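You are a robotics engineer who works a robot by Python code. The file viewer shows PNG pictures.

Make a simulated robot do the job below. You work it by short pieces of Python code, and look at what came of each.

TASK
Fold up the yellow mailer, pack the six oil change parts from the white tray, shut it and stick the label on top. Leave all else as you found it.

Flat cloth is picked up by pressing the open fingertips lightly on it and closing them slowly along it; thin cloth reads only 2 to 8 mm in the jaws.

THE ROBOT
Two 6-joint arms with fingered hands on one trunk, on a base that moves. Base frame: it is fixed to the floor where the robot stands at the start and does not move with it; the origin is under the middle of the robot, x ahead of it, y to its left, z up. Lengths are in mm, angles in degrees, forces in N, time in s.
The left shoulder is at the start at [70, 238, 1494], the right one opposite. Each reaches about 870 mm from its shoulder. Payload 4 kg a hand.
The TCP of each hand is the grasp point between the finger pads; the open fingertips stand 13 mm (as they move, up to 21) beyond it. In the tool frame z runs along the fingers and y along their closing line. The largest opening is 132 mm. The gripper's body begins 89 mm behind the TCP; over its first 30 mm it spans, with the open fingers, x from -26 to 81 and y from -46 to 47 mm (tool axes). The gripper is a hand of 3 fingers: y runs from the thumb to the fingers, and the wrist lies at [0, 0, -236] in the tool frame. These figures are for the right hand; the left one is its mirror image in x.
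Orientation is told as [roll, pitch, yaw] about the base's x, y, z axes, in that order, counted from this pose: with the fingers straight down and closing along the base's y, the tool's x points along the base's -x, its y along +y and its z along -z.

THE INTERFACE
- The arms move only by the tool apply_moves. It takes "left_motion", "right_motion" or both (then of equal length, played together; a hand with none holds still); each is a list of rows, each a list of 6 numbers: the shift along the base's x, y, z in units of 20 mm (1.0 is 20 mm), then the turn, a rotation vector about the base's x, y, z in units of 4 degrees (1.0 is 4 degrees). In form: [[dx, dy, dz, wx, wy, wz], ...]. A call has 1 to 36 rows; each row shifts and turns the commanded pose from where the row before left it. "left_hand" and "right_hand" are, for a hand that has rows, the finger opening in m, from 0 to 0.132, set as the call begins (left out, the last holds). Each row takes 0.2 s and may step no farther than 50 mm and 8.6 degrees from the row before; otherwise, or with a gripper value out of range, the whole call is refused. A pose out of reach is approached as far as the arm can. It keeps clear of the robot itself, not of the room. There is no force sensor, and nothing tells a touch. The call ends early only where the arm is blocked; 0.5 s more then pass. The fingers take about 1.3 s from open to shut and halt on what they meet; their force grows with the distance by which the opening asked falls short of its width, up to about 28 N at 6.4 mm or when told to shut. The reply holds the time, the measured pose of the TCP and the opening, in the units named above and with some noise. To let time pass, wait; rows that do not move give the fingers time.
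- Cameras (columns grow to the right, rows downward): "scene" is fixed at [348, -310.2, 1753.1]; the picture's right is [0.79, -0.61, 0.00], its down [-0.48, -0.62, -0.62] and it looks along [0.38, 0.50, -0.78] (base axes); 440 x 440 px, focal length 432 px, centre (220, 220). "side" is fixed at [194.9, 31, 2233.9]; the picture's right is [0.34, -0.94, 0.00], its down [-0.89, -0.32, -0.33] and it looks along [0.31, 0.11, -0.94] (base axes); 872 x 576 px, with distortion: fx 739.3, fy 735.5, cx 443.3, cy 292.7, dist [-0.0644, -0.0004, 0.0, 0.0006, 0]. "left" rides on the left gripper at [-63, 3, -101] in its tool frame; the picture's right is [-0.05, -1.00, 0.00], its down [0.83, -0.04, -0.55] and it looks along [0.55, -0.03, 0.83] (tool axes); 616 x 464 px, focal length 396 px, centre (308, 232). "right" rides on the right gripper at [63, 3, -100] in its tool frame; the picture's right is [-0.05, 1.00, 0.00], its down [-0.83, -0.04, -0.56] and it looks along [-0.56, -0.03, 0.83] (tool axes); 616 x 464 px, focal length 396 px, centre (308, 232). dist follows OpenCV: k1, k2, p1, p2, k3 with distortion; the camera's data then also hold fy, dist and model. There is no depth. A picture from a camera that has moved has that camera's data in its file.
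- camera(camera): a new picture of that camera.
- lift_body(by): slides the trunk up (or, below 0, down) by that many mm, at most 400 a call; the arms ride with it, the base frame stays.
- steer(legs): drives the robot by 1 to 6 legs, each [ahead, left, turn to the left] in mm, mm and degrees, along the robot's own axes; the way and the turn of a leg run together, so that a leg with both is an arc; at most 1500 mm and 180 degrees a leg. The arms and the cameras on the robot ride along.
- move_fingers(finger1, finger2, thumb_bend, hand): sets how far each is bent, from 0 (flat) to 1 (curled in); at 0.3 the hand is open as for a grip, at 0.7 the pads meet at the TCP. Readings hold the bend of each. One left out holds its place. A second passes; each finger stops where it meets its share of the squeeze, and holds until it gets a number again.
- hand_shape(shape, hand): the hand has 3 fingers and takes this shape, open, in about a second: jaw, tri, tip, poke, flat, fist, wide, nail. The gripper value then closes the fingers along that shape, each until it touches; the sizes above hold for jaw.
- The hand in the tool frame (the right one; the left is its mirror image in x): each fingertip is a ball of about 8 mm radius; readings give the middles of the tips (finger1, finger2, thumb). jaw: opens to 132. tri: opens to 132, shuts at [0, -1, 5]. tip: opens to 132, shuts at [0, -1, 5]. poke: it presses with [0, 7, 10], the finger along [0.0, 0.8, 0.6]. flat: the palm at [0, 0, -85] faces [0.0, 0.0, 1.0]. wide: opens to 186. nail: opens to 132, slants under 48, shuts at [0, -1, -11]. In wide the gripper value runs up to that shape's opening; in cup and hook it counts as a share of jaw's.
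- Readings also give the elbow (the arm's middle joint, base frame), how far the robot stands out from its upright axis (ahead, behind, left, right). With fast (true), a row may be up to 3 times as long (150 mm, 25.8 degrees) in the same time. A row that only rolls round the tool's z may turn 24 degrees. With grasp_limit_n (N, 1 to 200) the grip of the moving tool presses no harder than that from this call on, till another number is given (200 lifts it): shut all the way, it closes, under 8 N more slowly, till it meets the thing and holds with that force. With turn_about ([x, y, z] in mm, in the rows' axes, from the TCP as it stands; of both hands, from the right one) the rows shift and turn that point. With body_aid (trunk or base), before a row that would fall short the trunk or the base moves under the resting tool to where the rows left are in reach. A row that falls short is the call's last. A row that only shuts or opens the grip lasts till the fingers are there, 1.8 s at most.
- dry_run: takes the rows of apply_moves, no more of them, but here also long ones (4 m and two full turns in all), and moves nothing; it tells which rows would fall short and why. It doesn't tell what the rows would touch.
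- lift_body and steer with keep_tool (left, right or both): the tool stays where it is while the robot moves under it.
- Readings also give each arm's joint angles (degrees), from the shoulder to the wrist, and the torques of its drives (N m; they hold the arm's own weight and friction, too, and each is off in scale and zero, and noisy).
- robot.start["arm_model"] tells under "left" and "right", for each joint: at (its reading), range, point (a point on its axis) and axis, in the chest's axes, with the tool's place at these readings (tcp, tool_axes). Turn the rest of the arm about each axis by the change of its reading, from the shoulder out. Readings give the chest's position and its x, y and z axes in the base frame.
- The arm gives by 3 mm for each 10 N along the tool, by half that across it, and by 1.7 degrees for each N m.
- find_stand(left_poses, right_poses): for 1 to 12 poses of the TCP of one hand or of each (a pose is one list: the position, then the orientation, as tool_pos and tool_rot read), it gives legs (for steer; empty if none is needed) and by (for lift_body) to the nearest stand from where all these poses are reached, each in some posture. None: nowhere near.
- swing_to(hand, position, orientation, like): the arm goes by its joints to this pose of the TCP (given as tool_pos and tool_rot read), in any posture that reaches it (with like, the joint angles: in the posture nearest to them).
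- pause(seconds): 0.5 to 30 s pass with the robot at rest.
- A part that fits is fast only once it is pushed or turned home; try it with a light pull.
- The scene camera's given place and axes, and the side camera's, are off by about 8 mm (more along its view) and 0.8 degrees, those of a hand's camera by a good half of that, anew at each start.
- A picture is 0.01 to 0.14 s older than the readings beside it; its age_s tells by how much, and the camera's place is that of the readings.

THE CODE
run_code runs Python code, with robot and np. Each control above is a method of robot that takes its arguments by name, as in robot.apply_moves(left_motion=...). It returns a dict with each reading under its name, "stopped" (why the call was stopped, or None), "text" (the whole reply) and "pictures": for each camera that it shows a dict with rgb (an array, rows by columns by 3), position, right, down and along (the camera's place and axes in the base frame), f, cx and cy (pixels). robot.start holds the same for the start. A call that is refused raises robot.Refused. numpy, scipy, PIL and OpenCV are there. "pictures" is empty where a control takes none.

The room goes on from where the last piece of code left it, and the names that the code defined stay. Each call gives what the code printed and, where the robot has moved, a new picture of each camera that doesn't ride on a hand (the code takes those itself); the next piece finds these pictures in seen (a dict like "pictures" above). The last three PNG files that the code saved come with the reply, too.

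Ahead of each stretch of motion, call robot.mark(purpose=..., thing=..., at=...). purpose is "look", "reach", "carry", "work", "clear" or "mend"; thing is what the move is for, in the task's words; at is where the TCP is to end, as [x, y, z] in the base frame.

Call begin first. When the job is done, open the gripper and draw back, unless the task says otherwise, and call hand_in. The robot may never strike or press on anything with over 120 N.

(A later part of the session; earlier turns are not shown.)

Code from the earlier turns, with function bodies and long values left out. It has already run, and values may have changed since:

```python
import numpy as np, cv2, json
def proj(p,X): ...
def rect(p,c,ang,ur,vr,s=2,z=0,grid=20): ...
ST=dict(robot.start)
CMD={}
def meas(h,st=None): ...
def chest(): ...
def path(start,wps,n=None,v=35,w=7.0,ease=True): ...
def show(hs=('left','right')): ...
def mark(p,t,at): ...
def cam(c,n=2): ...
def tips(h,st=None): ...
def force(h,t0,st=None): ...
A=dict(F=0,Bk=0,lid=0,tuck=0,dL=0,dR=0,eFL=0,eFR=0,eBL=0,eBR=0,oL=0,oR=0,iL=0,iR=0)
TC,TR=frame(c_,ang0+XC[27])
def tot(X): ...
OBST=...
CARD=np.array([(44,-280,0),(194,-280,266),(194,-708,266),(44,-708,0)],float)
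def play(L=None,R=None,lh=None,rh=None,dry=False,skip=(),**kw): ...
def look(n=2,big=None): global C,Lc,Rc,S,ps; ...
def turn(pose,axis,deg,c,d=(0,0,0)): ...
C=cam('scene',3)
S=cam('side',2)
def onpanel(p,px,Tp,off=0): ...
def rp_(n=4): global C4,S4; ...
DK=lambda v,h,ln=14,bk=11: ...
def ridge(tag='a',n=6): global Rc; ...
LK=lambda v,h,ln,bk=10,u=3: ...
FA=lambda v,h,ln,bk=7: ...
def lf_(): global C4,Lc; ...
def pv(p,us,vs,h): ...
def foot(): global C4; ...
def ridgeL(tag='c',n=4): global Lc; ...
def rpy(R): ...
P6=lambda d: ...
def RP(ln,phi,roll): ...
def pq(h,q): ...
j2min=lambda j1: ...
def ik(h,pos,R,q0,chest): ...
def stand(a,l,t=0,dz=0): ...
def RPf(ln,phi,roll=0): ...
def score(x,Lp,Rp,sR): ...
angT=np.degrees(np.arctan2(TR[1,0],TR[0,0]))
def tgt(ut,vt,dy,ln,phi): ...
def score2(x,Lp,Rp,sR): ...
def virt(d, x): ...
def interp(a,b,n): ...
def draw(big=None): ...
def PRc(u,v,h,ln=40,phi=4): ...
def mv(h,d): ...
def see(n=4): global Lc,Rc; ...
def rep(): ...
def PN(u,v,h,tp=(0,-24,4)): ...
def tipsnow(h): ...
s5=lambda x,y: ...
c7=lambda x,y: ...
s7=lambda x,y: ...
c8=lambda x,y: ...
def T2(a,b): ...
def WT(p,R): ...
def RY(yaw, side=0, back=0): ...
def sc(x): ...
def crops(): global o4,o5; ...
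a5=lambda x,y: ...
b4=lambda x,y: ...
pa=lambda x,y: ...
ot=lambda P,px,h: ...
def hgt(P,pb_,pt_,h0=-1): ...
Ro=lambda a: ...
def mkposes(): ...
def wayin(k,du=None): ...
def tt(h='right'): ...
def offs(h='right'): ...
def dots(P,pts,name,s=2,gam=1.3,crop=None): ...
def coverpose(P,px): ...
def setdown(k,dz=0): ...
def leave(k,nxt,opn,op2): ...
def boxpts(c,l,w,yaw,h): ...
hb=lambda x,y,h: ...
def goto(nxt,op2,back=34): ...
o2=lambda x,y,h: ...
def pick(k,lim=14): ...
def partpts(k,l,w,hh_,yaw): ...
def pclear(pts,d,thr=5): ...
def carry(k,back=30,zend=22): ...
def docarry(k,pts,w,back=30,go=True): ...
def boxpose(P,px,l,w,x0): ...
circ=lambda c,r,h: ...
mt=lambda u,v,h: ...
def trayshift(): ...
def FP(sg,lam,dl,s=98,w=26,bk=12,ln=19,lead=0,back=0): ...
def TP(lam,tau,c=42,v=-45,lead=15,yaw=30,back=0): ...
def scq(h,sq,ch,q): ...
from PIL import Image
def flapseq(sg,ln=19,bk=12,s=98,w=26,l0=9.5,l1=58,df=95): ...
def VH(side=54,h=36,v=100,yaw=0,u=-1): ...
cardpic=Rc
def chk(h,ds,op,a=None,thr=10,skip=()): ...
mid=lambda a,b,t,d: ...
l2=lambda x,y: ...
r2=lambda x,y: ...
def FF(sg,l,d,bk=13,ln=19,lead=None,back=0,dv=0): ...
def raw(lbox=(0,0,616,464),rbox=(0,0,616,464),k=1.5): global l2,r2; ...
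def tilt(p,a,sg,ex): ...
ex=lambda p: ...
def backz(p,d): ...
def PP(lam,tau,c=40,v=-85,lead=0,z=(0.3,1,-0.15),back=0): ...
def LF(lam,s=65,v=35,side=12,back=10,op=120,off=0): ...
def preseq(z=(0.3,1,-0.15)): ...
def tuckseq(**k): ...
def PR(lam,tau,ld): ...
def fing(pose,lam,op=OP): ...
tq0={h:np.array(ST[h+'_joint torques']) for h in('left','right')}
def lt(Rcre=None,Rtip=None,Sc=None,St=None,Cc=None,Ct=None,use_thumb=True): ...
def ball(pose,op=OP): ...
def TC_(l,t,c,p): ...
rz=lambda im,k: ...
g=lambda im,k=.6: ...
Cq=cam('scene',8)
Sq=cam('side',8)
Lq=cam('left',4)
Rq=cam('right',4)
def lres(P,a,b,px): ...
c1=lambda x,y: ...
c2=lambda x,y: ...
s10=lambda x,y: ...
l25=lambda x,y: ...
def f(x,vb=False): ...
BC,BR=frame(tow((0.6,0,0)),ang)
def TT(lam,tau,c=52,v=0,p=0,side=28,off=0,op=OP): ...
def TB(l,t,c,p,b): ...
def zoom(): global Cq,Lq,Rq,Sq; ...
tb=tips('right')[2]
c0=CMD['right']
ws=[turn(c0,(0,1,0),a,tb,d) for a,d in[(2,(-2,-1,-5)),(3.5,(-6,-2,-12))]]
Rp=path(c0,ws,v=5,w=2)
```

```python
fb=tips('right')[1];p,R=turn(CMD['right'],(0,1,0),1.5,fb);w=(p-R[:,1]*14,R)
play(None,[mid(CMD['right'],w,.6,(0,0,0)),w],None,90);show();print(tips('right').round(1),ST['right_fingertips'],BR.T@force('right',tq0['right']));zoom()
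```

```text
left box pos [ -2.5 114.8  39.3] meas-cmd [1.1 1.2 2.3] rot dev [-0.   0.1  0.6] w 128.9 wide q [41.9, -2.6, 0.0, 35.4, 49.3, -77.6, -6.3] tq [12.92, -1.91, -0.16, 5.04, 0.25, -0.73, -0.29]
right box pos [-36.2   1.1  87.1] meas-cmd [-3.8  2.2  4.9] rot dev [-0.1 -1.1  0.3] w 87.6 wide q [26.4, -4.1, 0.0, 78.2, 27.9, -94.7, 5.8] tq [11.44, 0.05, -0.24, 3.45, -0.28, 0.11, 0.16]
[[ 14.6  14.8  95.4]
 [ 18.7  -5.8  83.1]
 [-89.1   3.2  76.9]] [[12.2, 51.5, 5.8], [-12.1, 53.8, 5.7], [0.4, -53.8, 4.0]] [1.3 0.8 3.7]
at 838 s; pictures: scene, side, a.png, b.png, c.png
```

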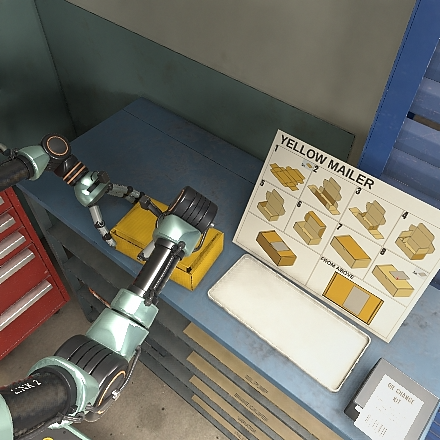

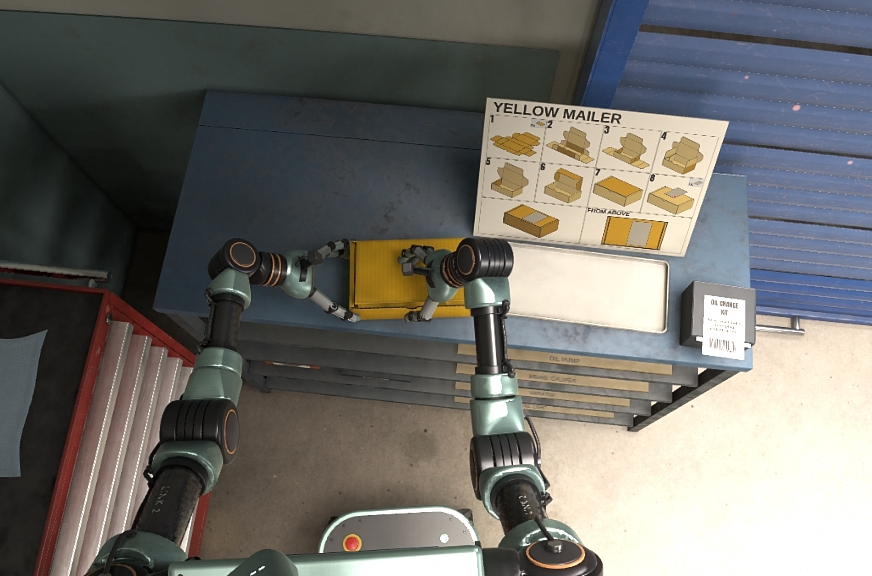

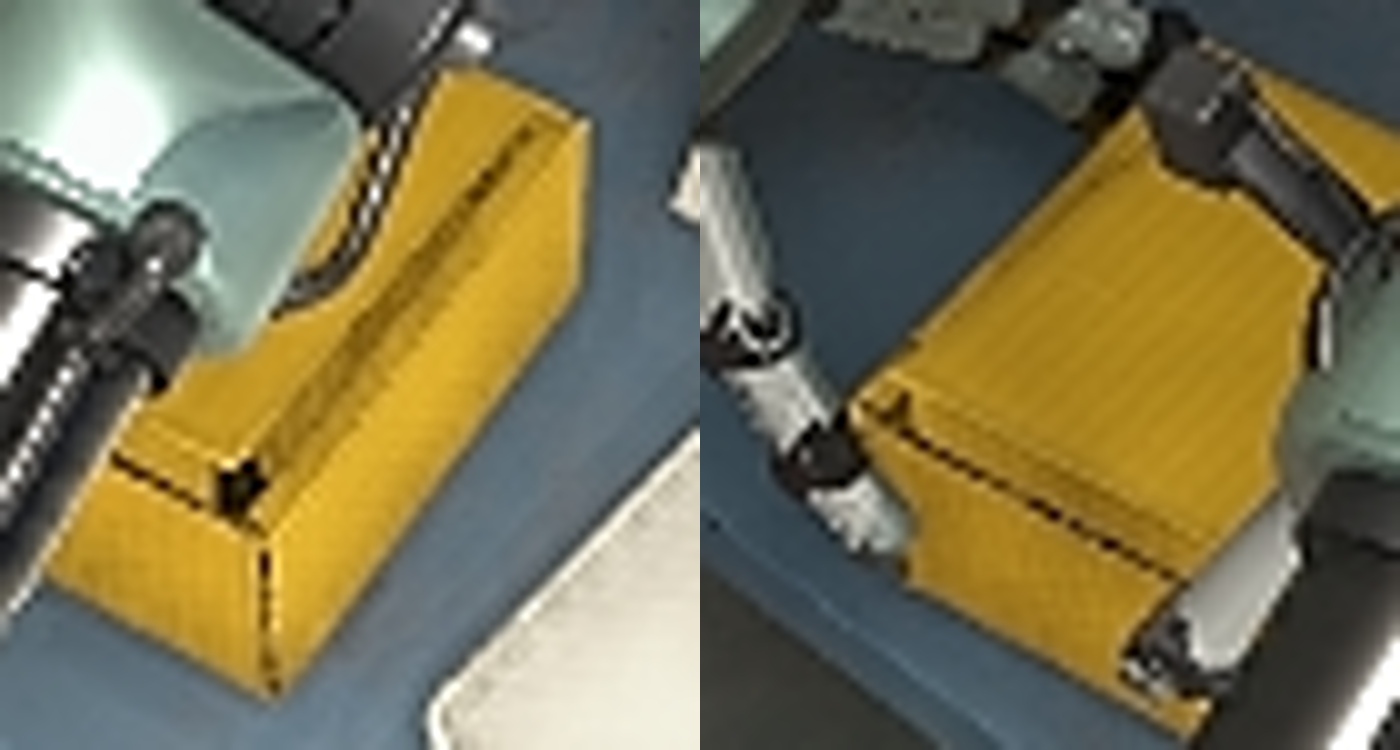

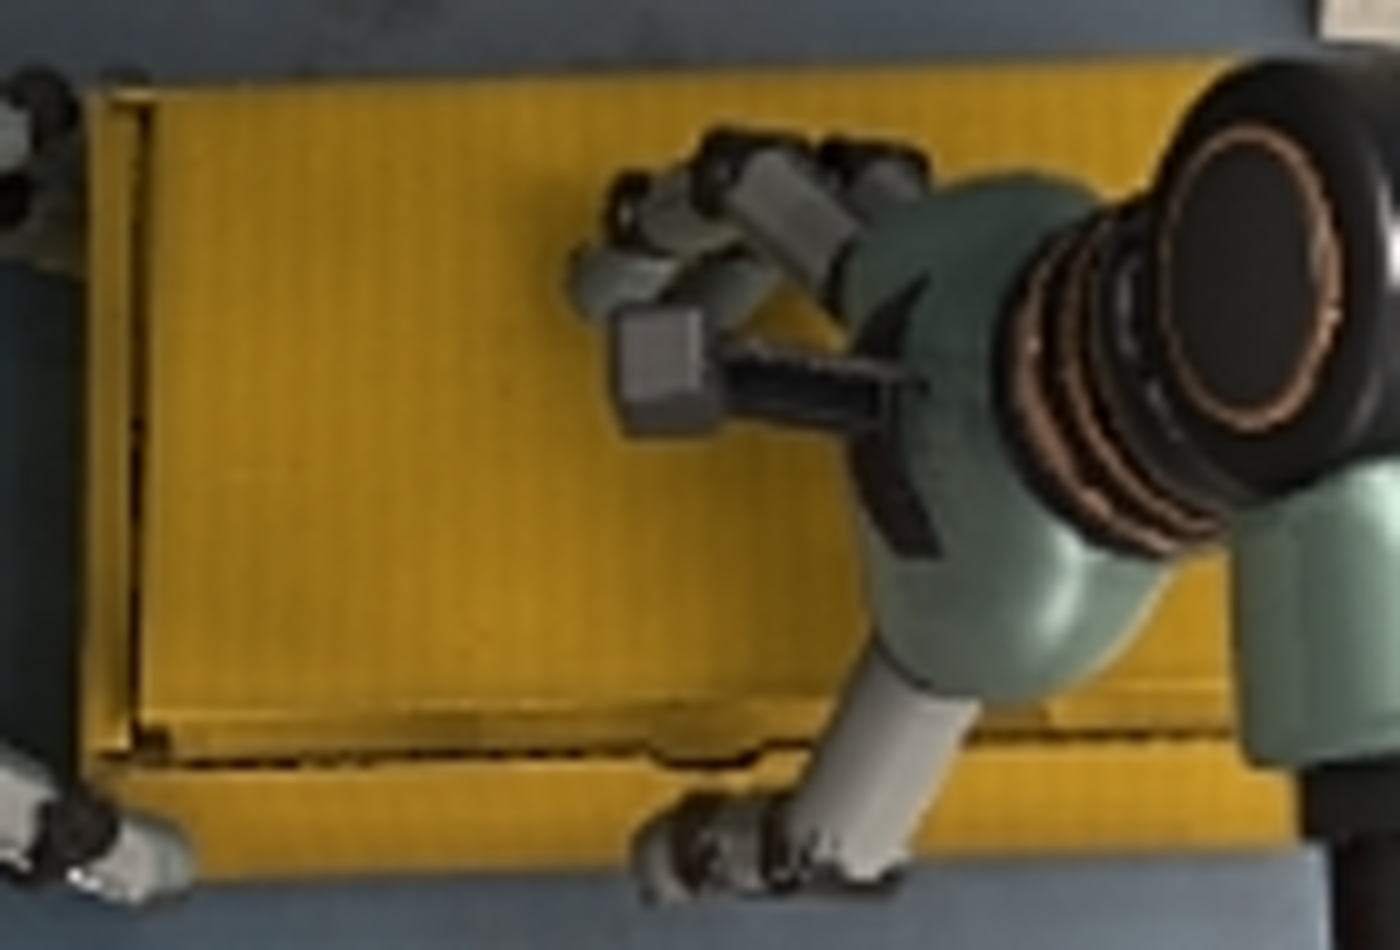

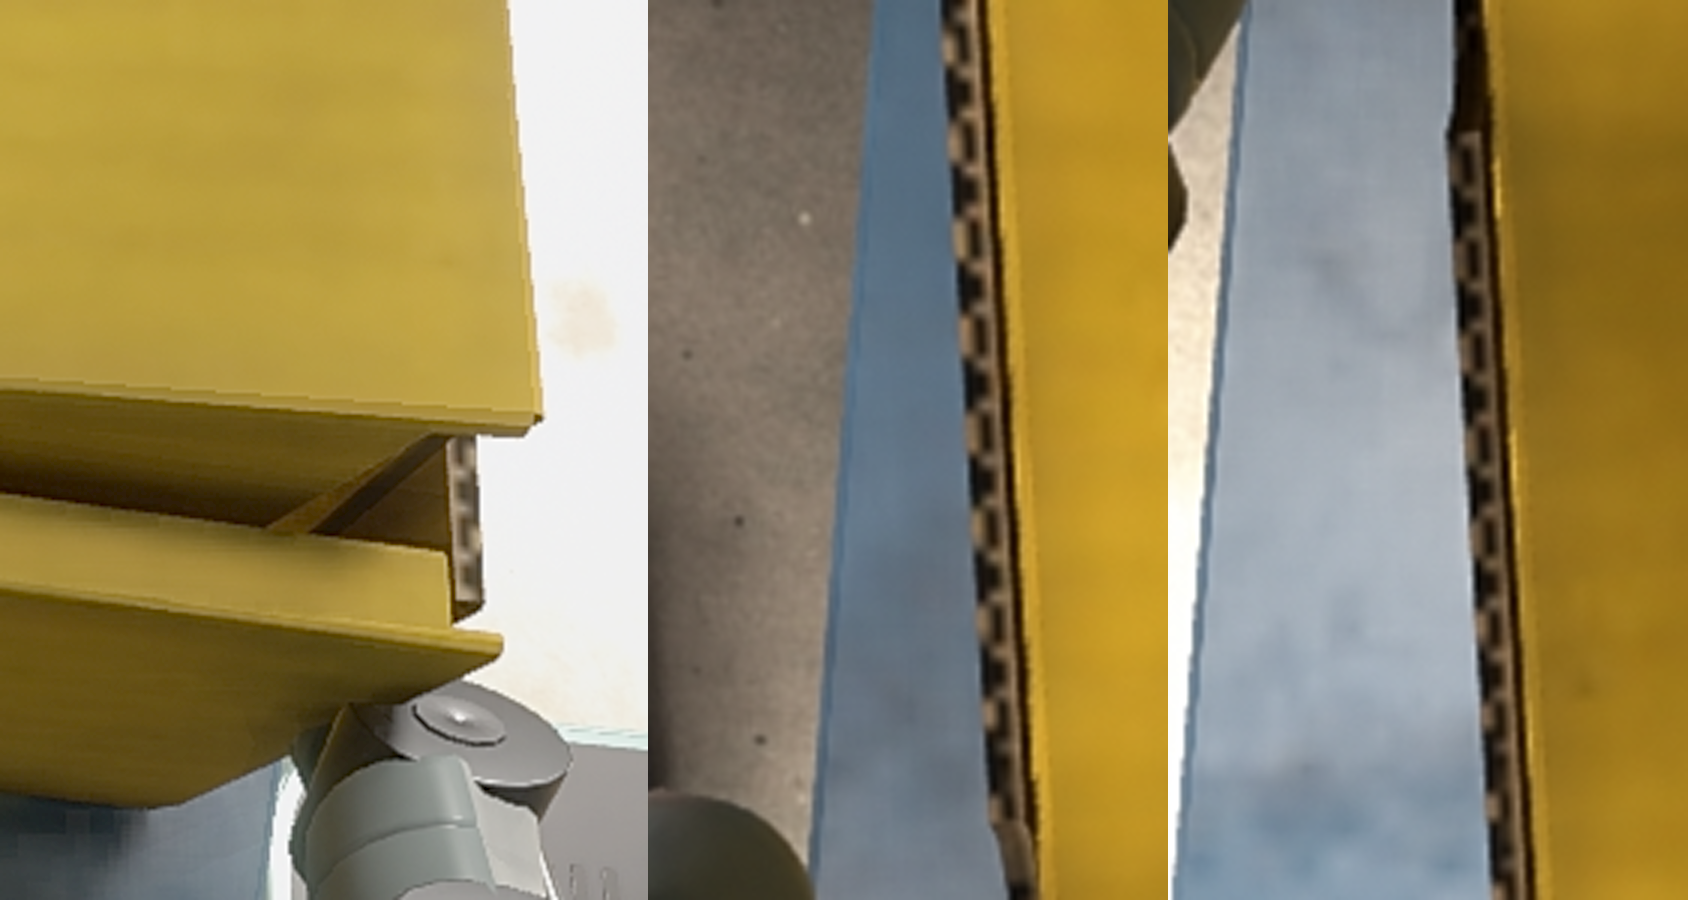

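```python
c0=CMD['right'];w=mv('right',(0,0,-11)) if False else (c0[0]+BR@np.array([-1,0,-11.]),c0[1])
Rp=path(c0,[w],v=4);lb=backz(CMD['left'],45);Lp=[CMD['left']]*2+path(CMD['left'],[lb],len(Rp)-1,v=18)
play(Lp,Rp,172,None);show();print(tips('right').round(1),ST['right_fingertips'],BR.T@force('right',tq0['right']));A.update(lid=90,tuck=92,F=88);look(2)
```

```text
left box pos [ -7.  148.3  65.6] meas-cmd [-0.6  0.3 -0.3] rot dev [-0.2 -0.1  0. ] w 169.7 wide q [40.0, 0.6, 0.0, 43.4, 50.8, -83.9, -3.7] tq [15.21, -0.56, -0.1, 6.52, 0.57, -0.1, -0.04]
right box pos [-34.6   1.2  79.2] meas-cmd [-1.3  2.4  8. ] rot dev [-0.  -2.   0.3] w 90.7 wide q [25.9, -4.1, 0.0, 77.5, 27.9, -92.9, 4.8] tq [7.01, 0.28, 0.04, 1.62, -1.1, -0.21, 0.34]
[[ 17.6  14.9  88.5]
 [ 19.5  -5.5  75.5]
 [-87.4   3.4  68.1]] [[12.1, 53.1, 5.9], [-12.1, 53.0, 6.2], [0.4, -53.8, 4.0]] [ 1.1 -0.1 11.2]
at 840 s; pictures: scene, side, a.png, b.png, c.png
```

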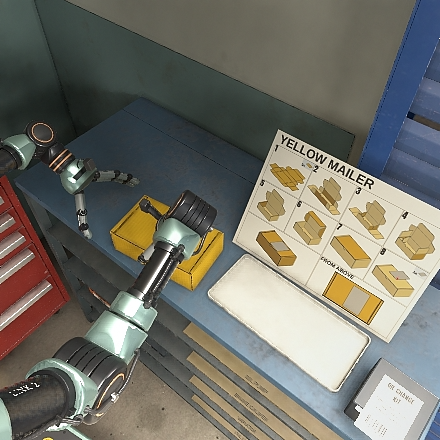

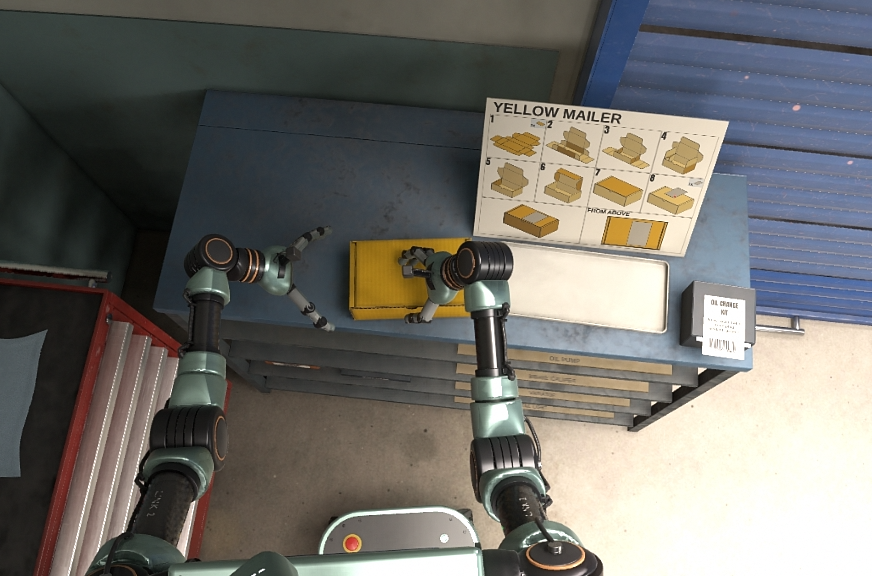

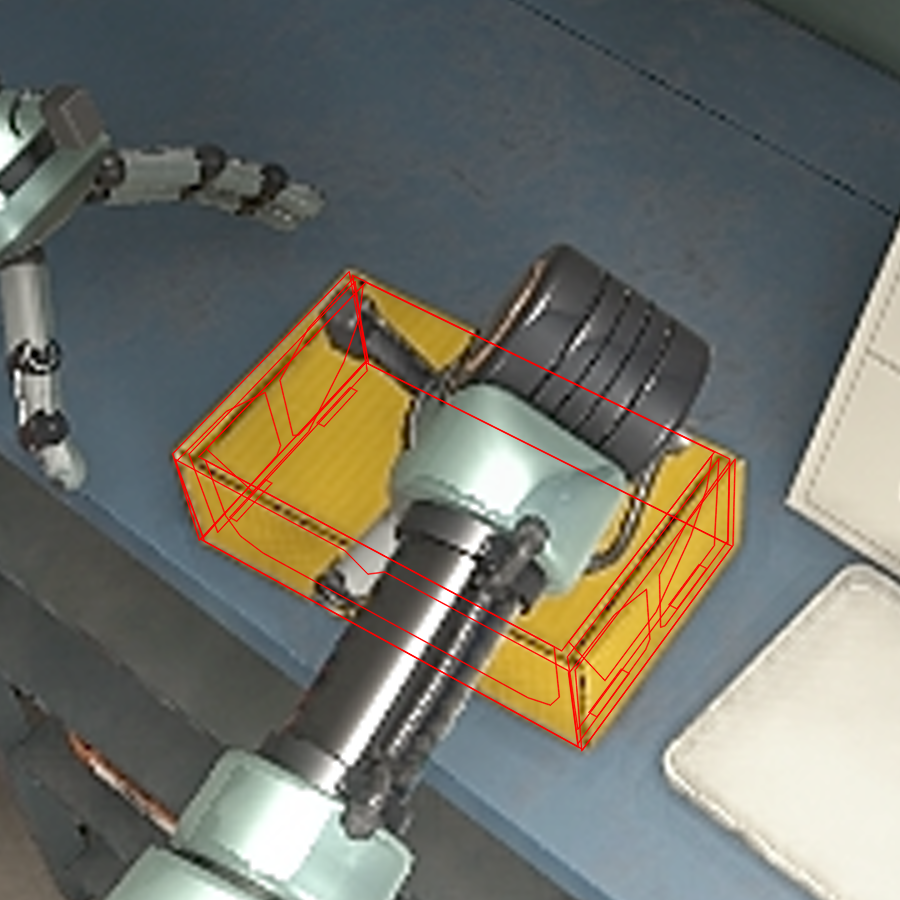

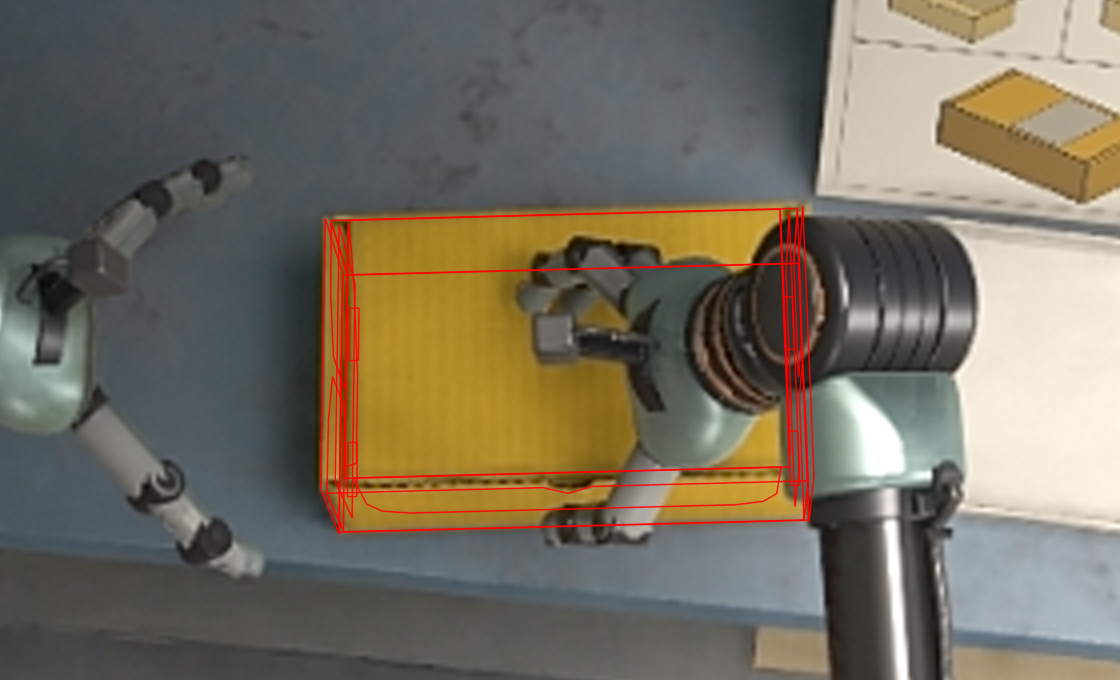

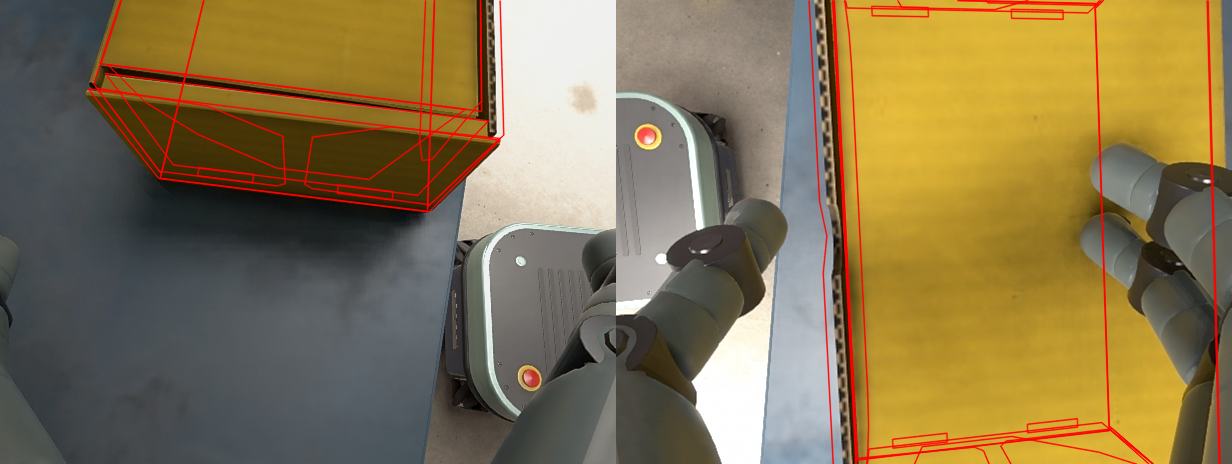

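```python
c0=CMD['right'];w=(c0[0]+BR@np.array([-4,-22,58.]),c0[1]);w0=(c0[0]+[0,0,14],c0[1])
mark('clear','lid of the yellow mailer',w[0]);play(None,path(c0,[(w0[0],w0[1],7),w],v=18));show(('right',));A.update(F=91.5);look(3)
```

```text
right box pos [-41.1 -22.4 132. ] meas-cmd [-3.8  0.7  2.8] rot dev [-0.1 -0.1  0.3] w 89.9 wide q [27.5, -1.0, 0.0, 85.3, 31.6, -102.6, 10.0] tq [13.68, -0.29, -0.22, 5.52, 0.36, 0.23, 0.01]
at 842 s; pictures: scene, side, a.png, b.png, c.png
```

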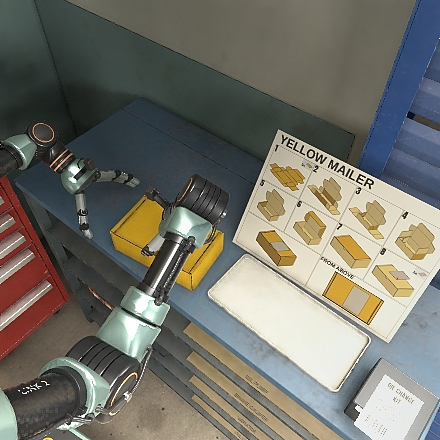

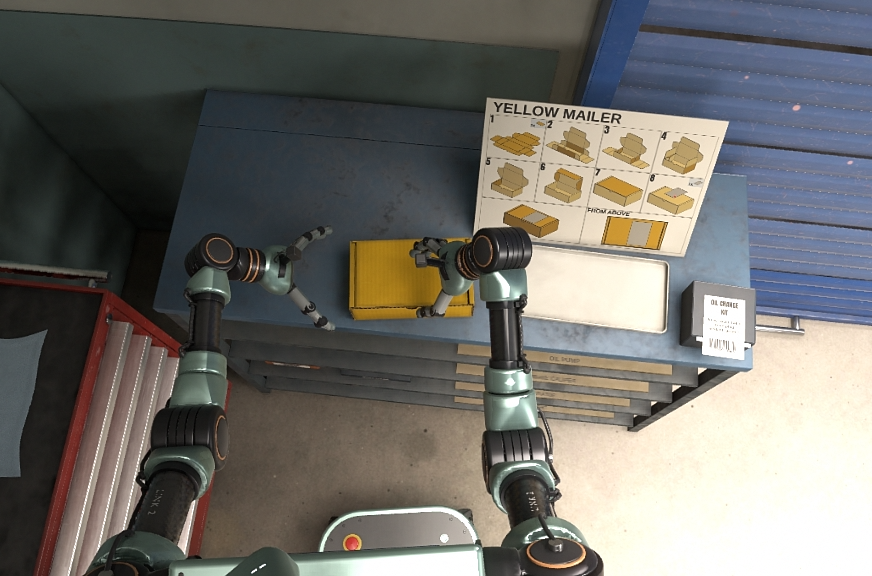

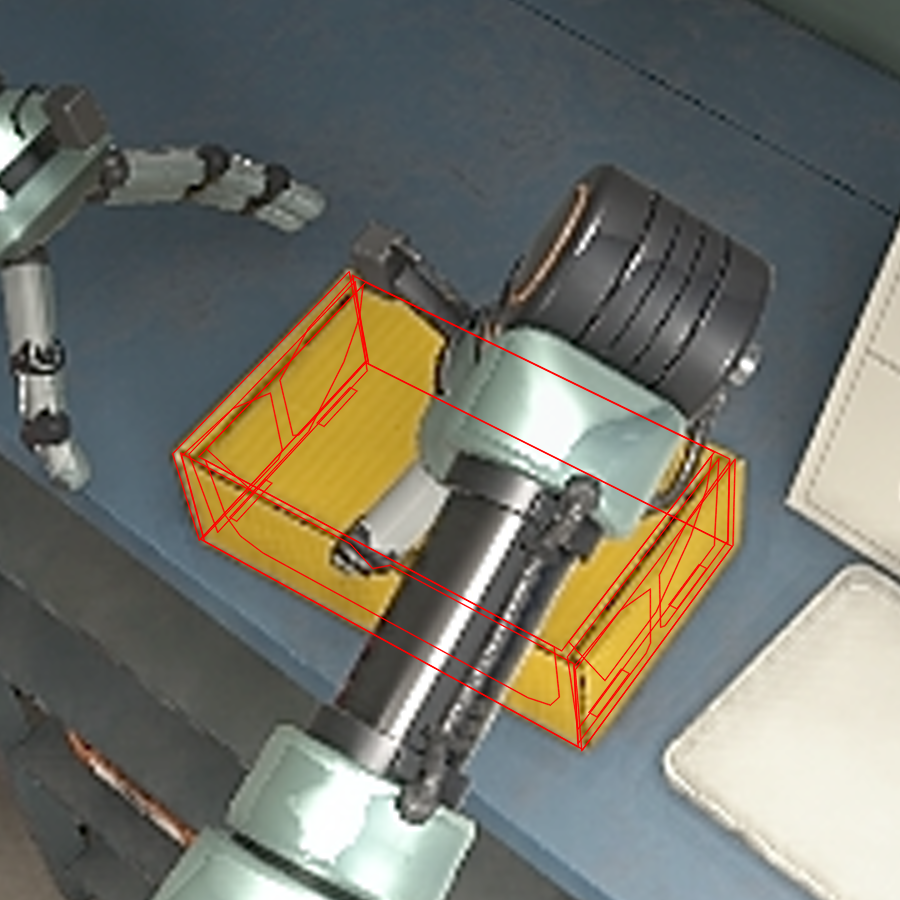

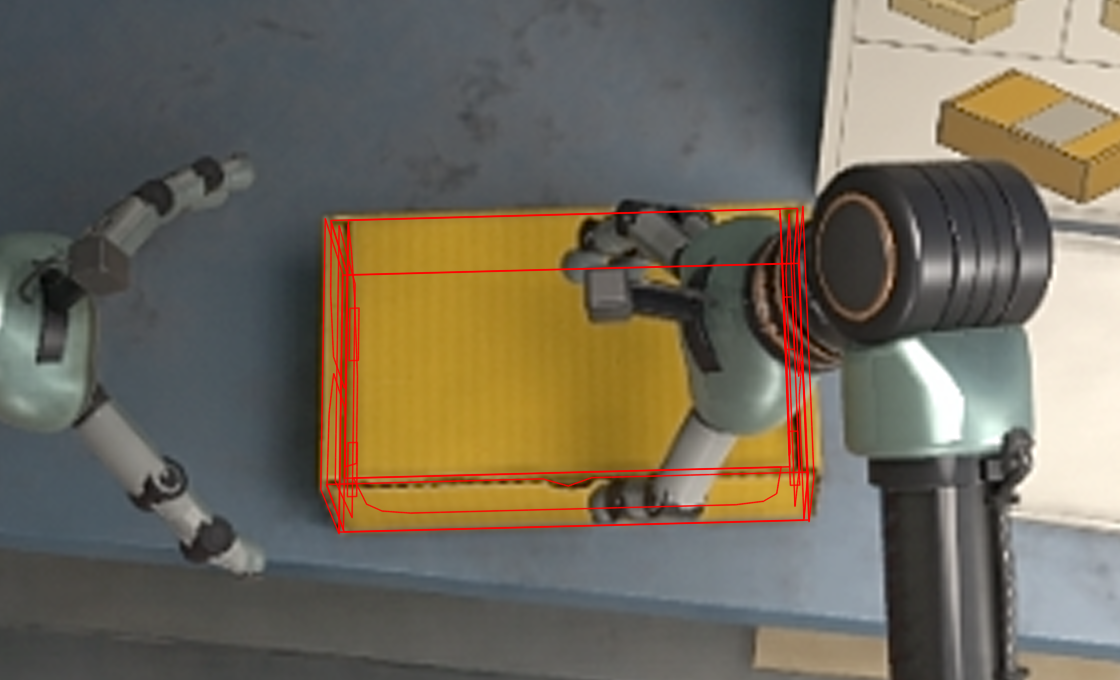

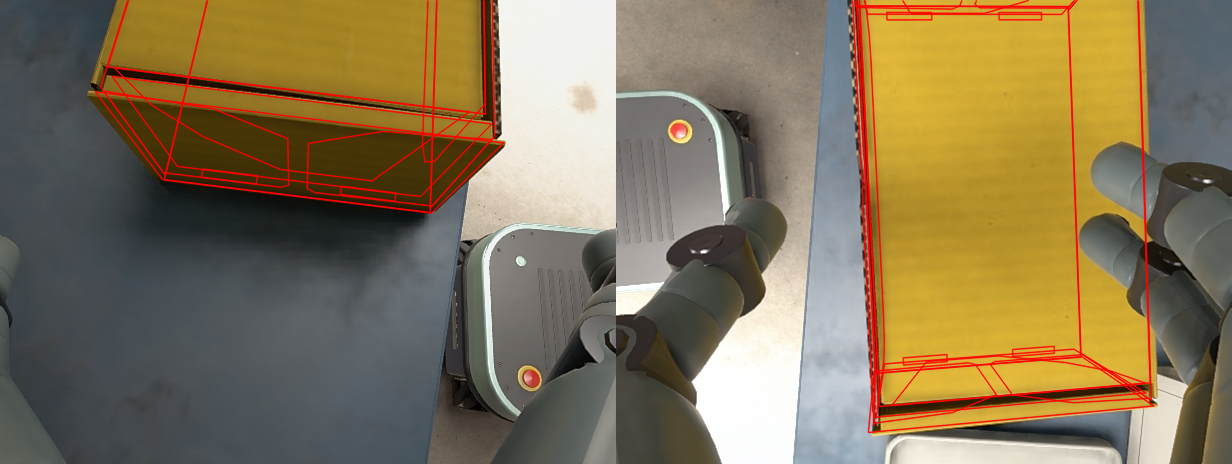

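```python
look(3)
Image.fromarray(rz(S['rgb'],1.5)).save('a.png')
Image.fromarray(rz(C['rgb'],2.5)).save('b.png')
Image.fromarray(rz(cardpic['rgb'],2)).save('c.png')
print(OBST, CARD)
print(TC,TR,BC,BR)
print(tot(chest()[0]), tot(meas('left')[0]), tot(meas('right')[0]))
```

```text
{'chest': ((-1000, 372, -900), (-150, 900, 82)), 'bar': ((-140, 415, -20), (-100, 900, 30)), 'table': ((-171, -835, -880), (335, 330, -2.5)), 'tray': ((-130, -672, -3), (25, -328, 42)), 'disp': ((-178, -825, -3), (-25, -695, 72))} [[  44. -280.    0.]
 [ 194. -280.  266.]
 [ 194. -708.  266.]
 [  44. -708.    0.]]
[655.9 432.1 882.6] [[ 1.  -0.2  0. ]
 [ 0.2  1.   0. ]
 [ 0.   0.   1. ]] [625.9 248.2 882.6] [[ 0.9 -0.4  0. ]
 [ 0.4  0.9  0. ]
 [ 0.   0.   1. ]]
[-694.  -189.1  508.9] [-96.8 -25.4  63.9] [-110.3 -199.4  132. ]
at 842 s; pictures: a.png, b.png, c.png
```

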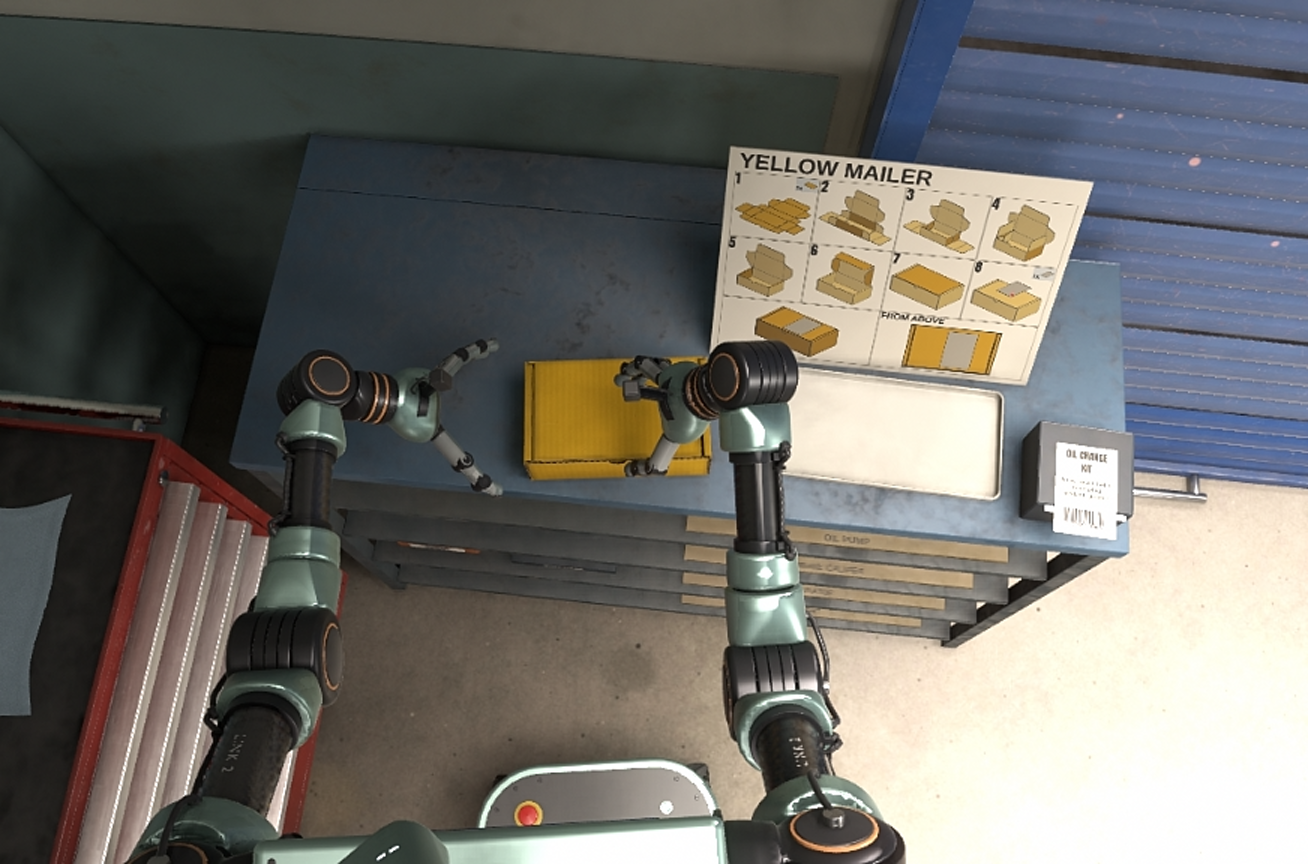

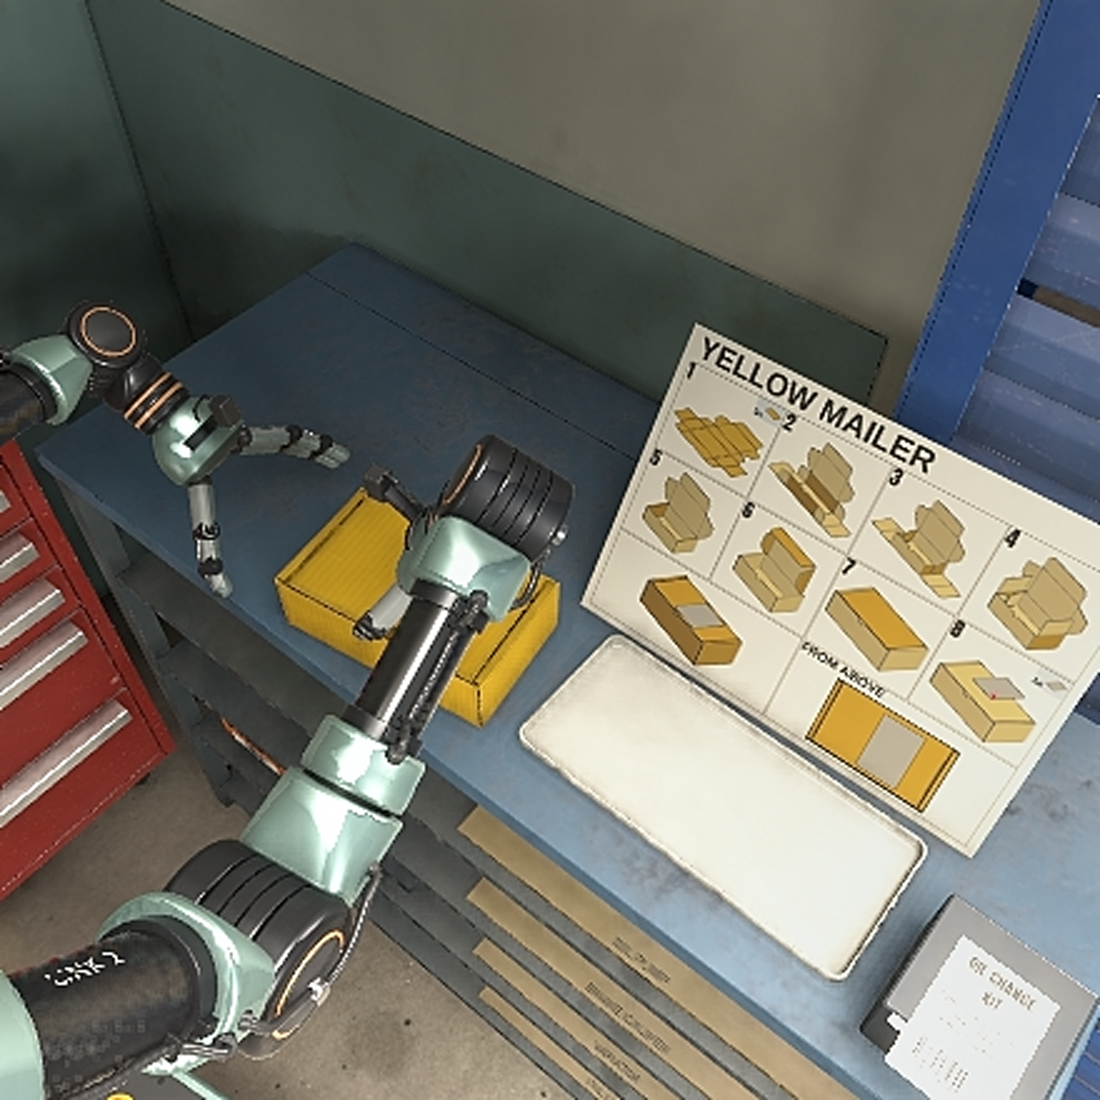

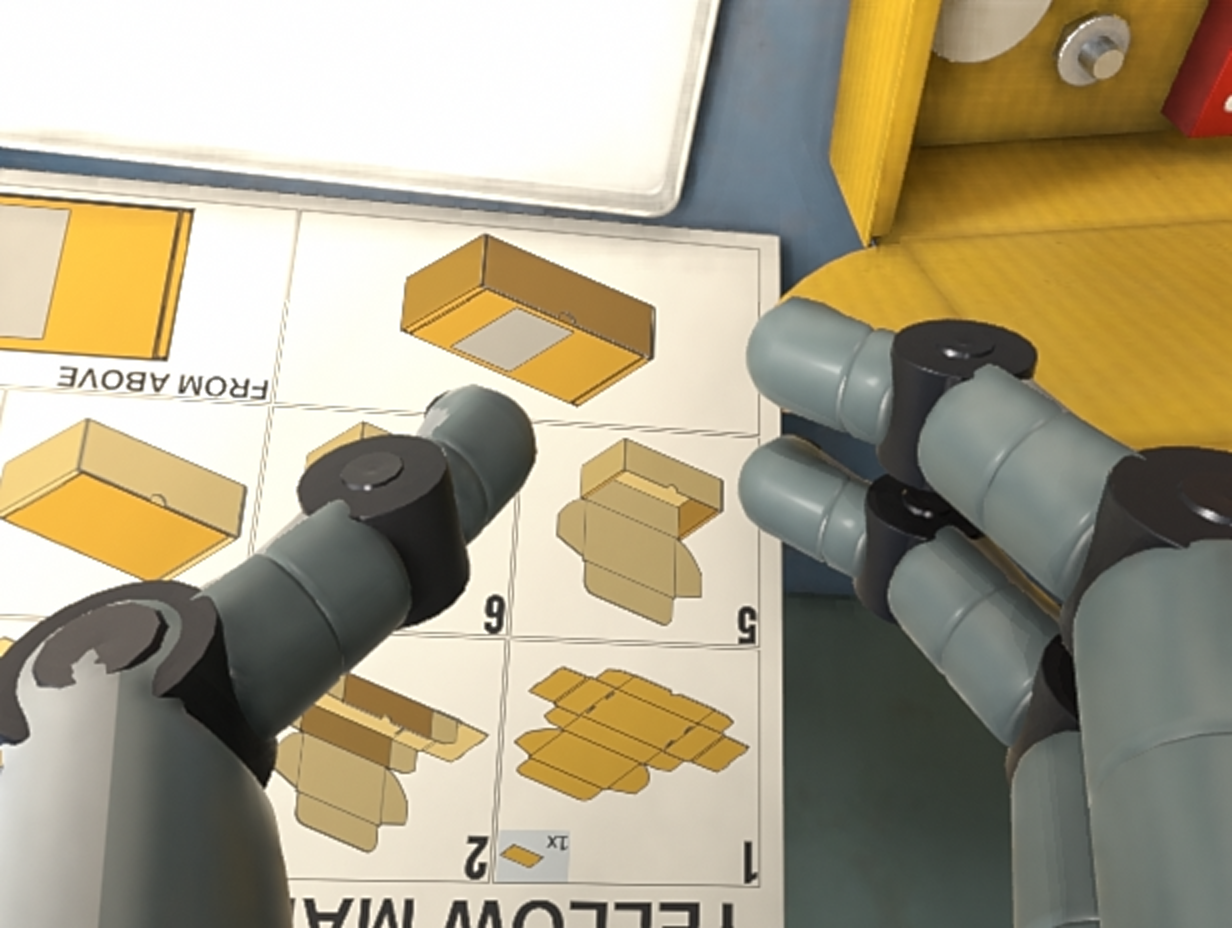

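```python
S8=cam('side',8);C8=cam('scene',8)
def cardrect(P,s=5,vr=(-480,-712),tr=(0,200)):
    vs=np.arange(vr[0],vr[1],-1/s);ts=np.arange(tr[1],tr[0],-1/s)
    T_,V_=np.meshgrid(ts,vs,indexing='ij');d=np.array([150,266])/np.hypot(150,266)
    X=np.stack([44+T_.ravel()*d[0],V_.ravel(),T_.ravel()*d[1]],1)@TR.T+TC
    uv=proj(P,X).reshape(*T_.shape,2).astype(np.float32)
    return cv2.remap(P['rgb'],uv[...,0],uv[...,1],cv2.INTER_CUBIC)
a_=cardrect(S8,4);b_=cardrect(C8,4)
Image.fromarray(np.hstack([a_,b_])).save('a.png')
Image.fromarray(np.hstack([rect(S8,TC,angT,(-200,-10),(-850,-670),4,66),rect(C8,TC,angT,(-200,-10),(-850,-670),4,66)])).save('b.png')
Image.fromarray(np.hstack([rz(S8['rgb'][265:375,670:780],8),rz(C8['rgb'][330:440,330:440],8)])).save('c.png')
```

```text
at 842 s; pictures: a.png, b.png, c.png
```

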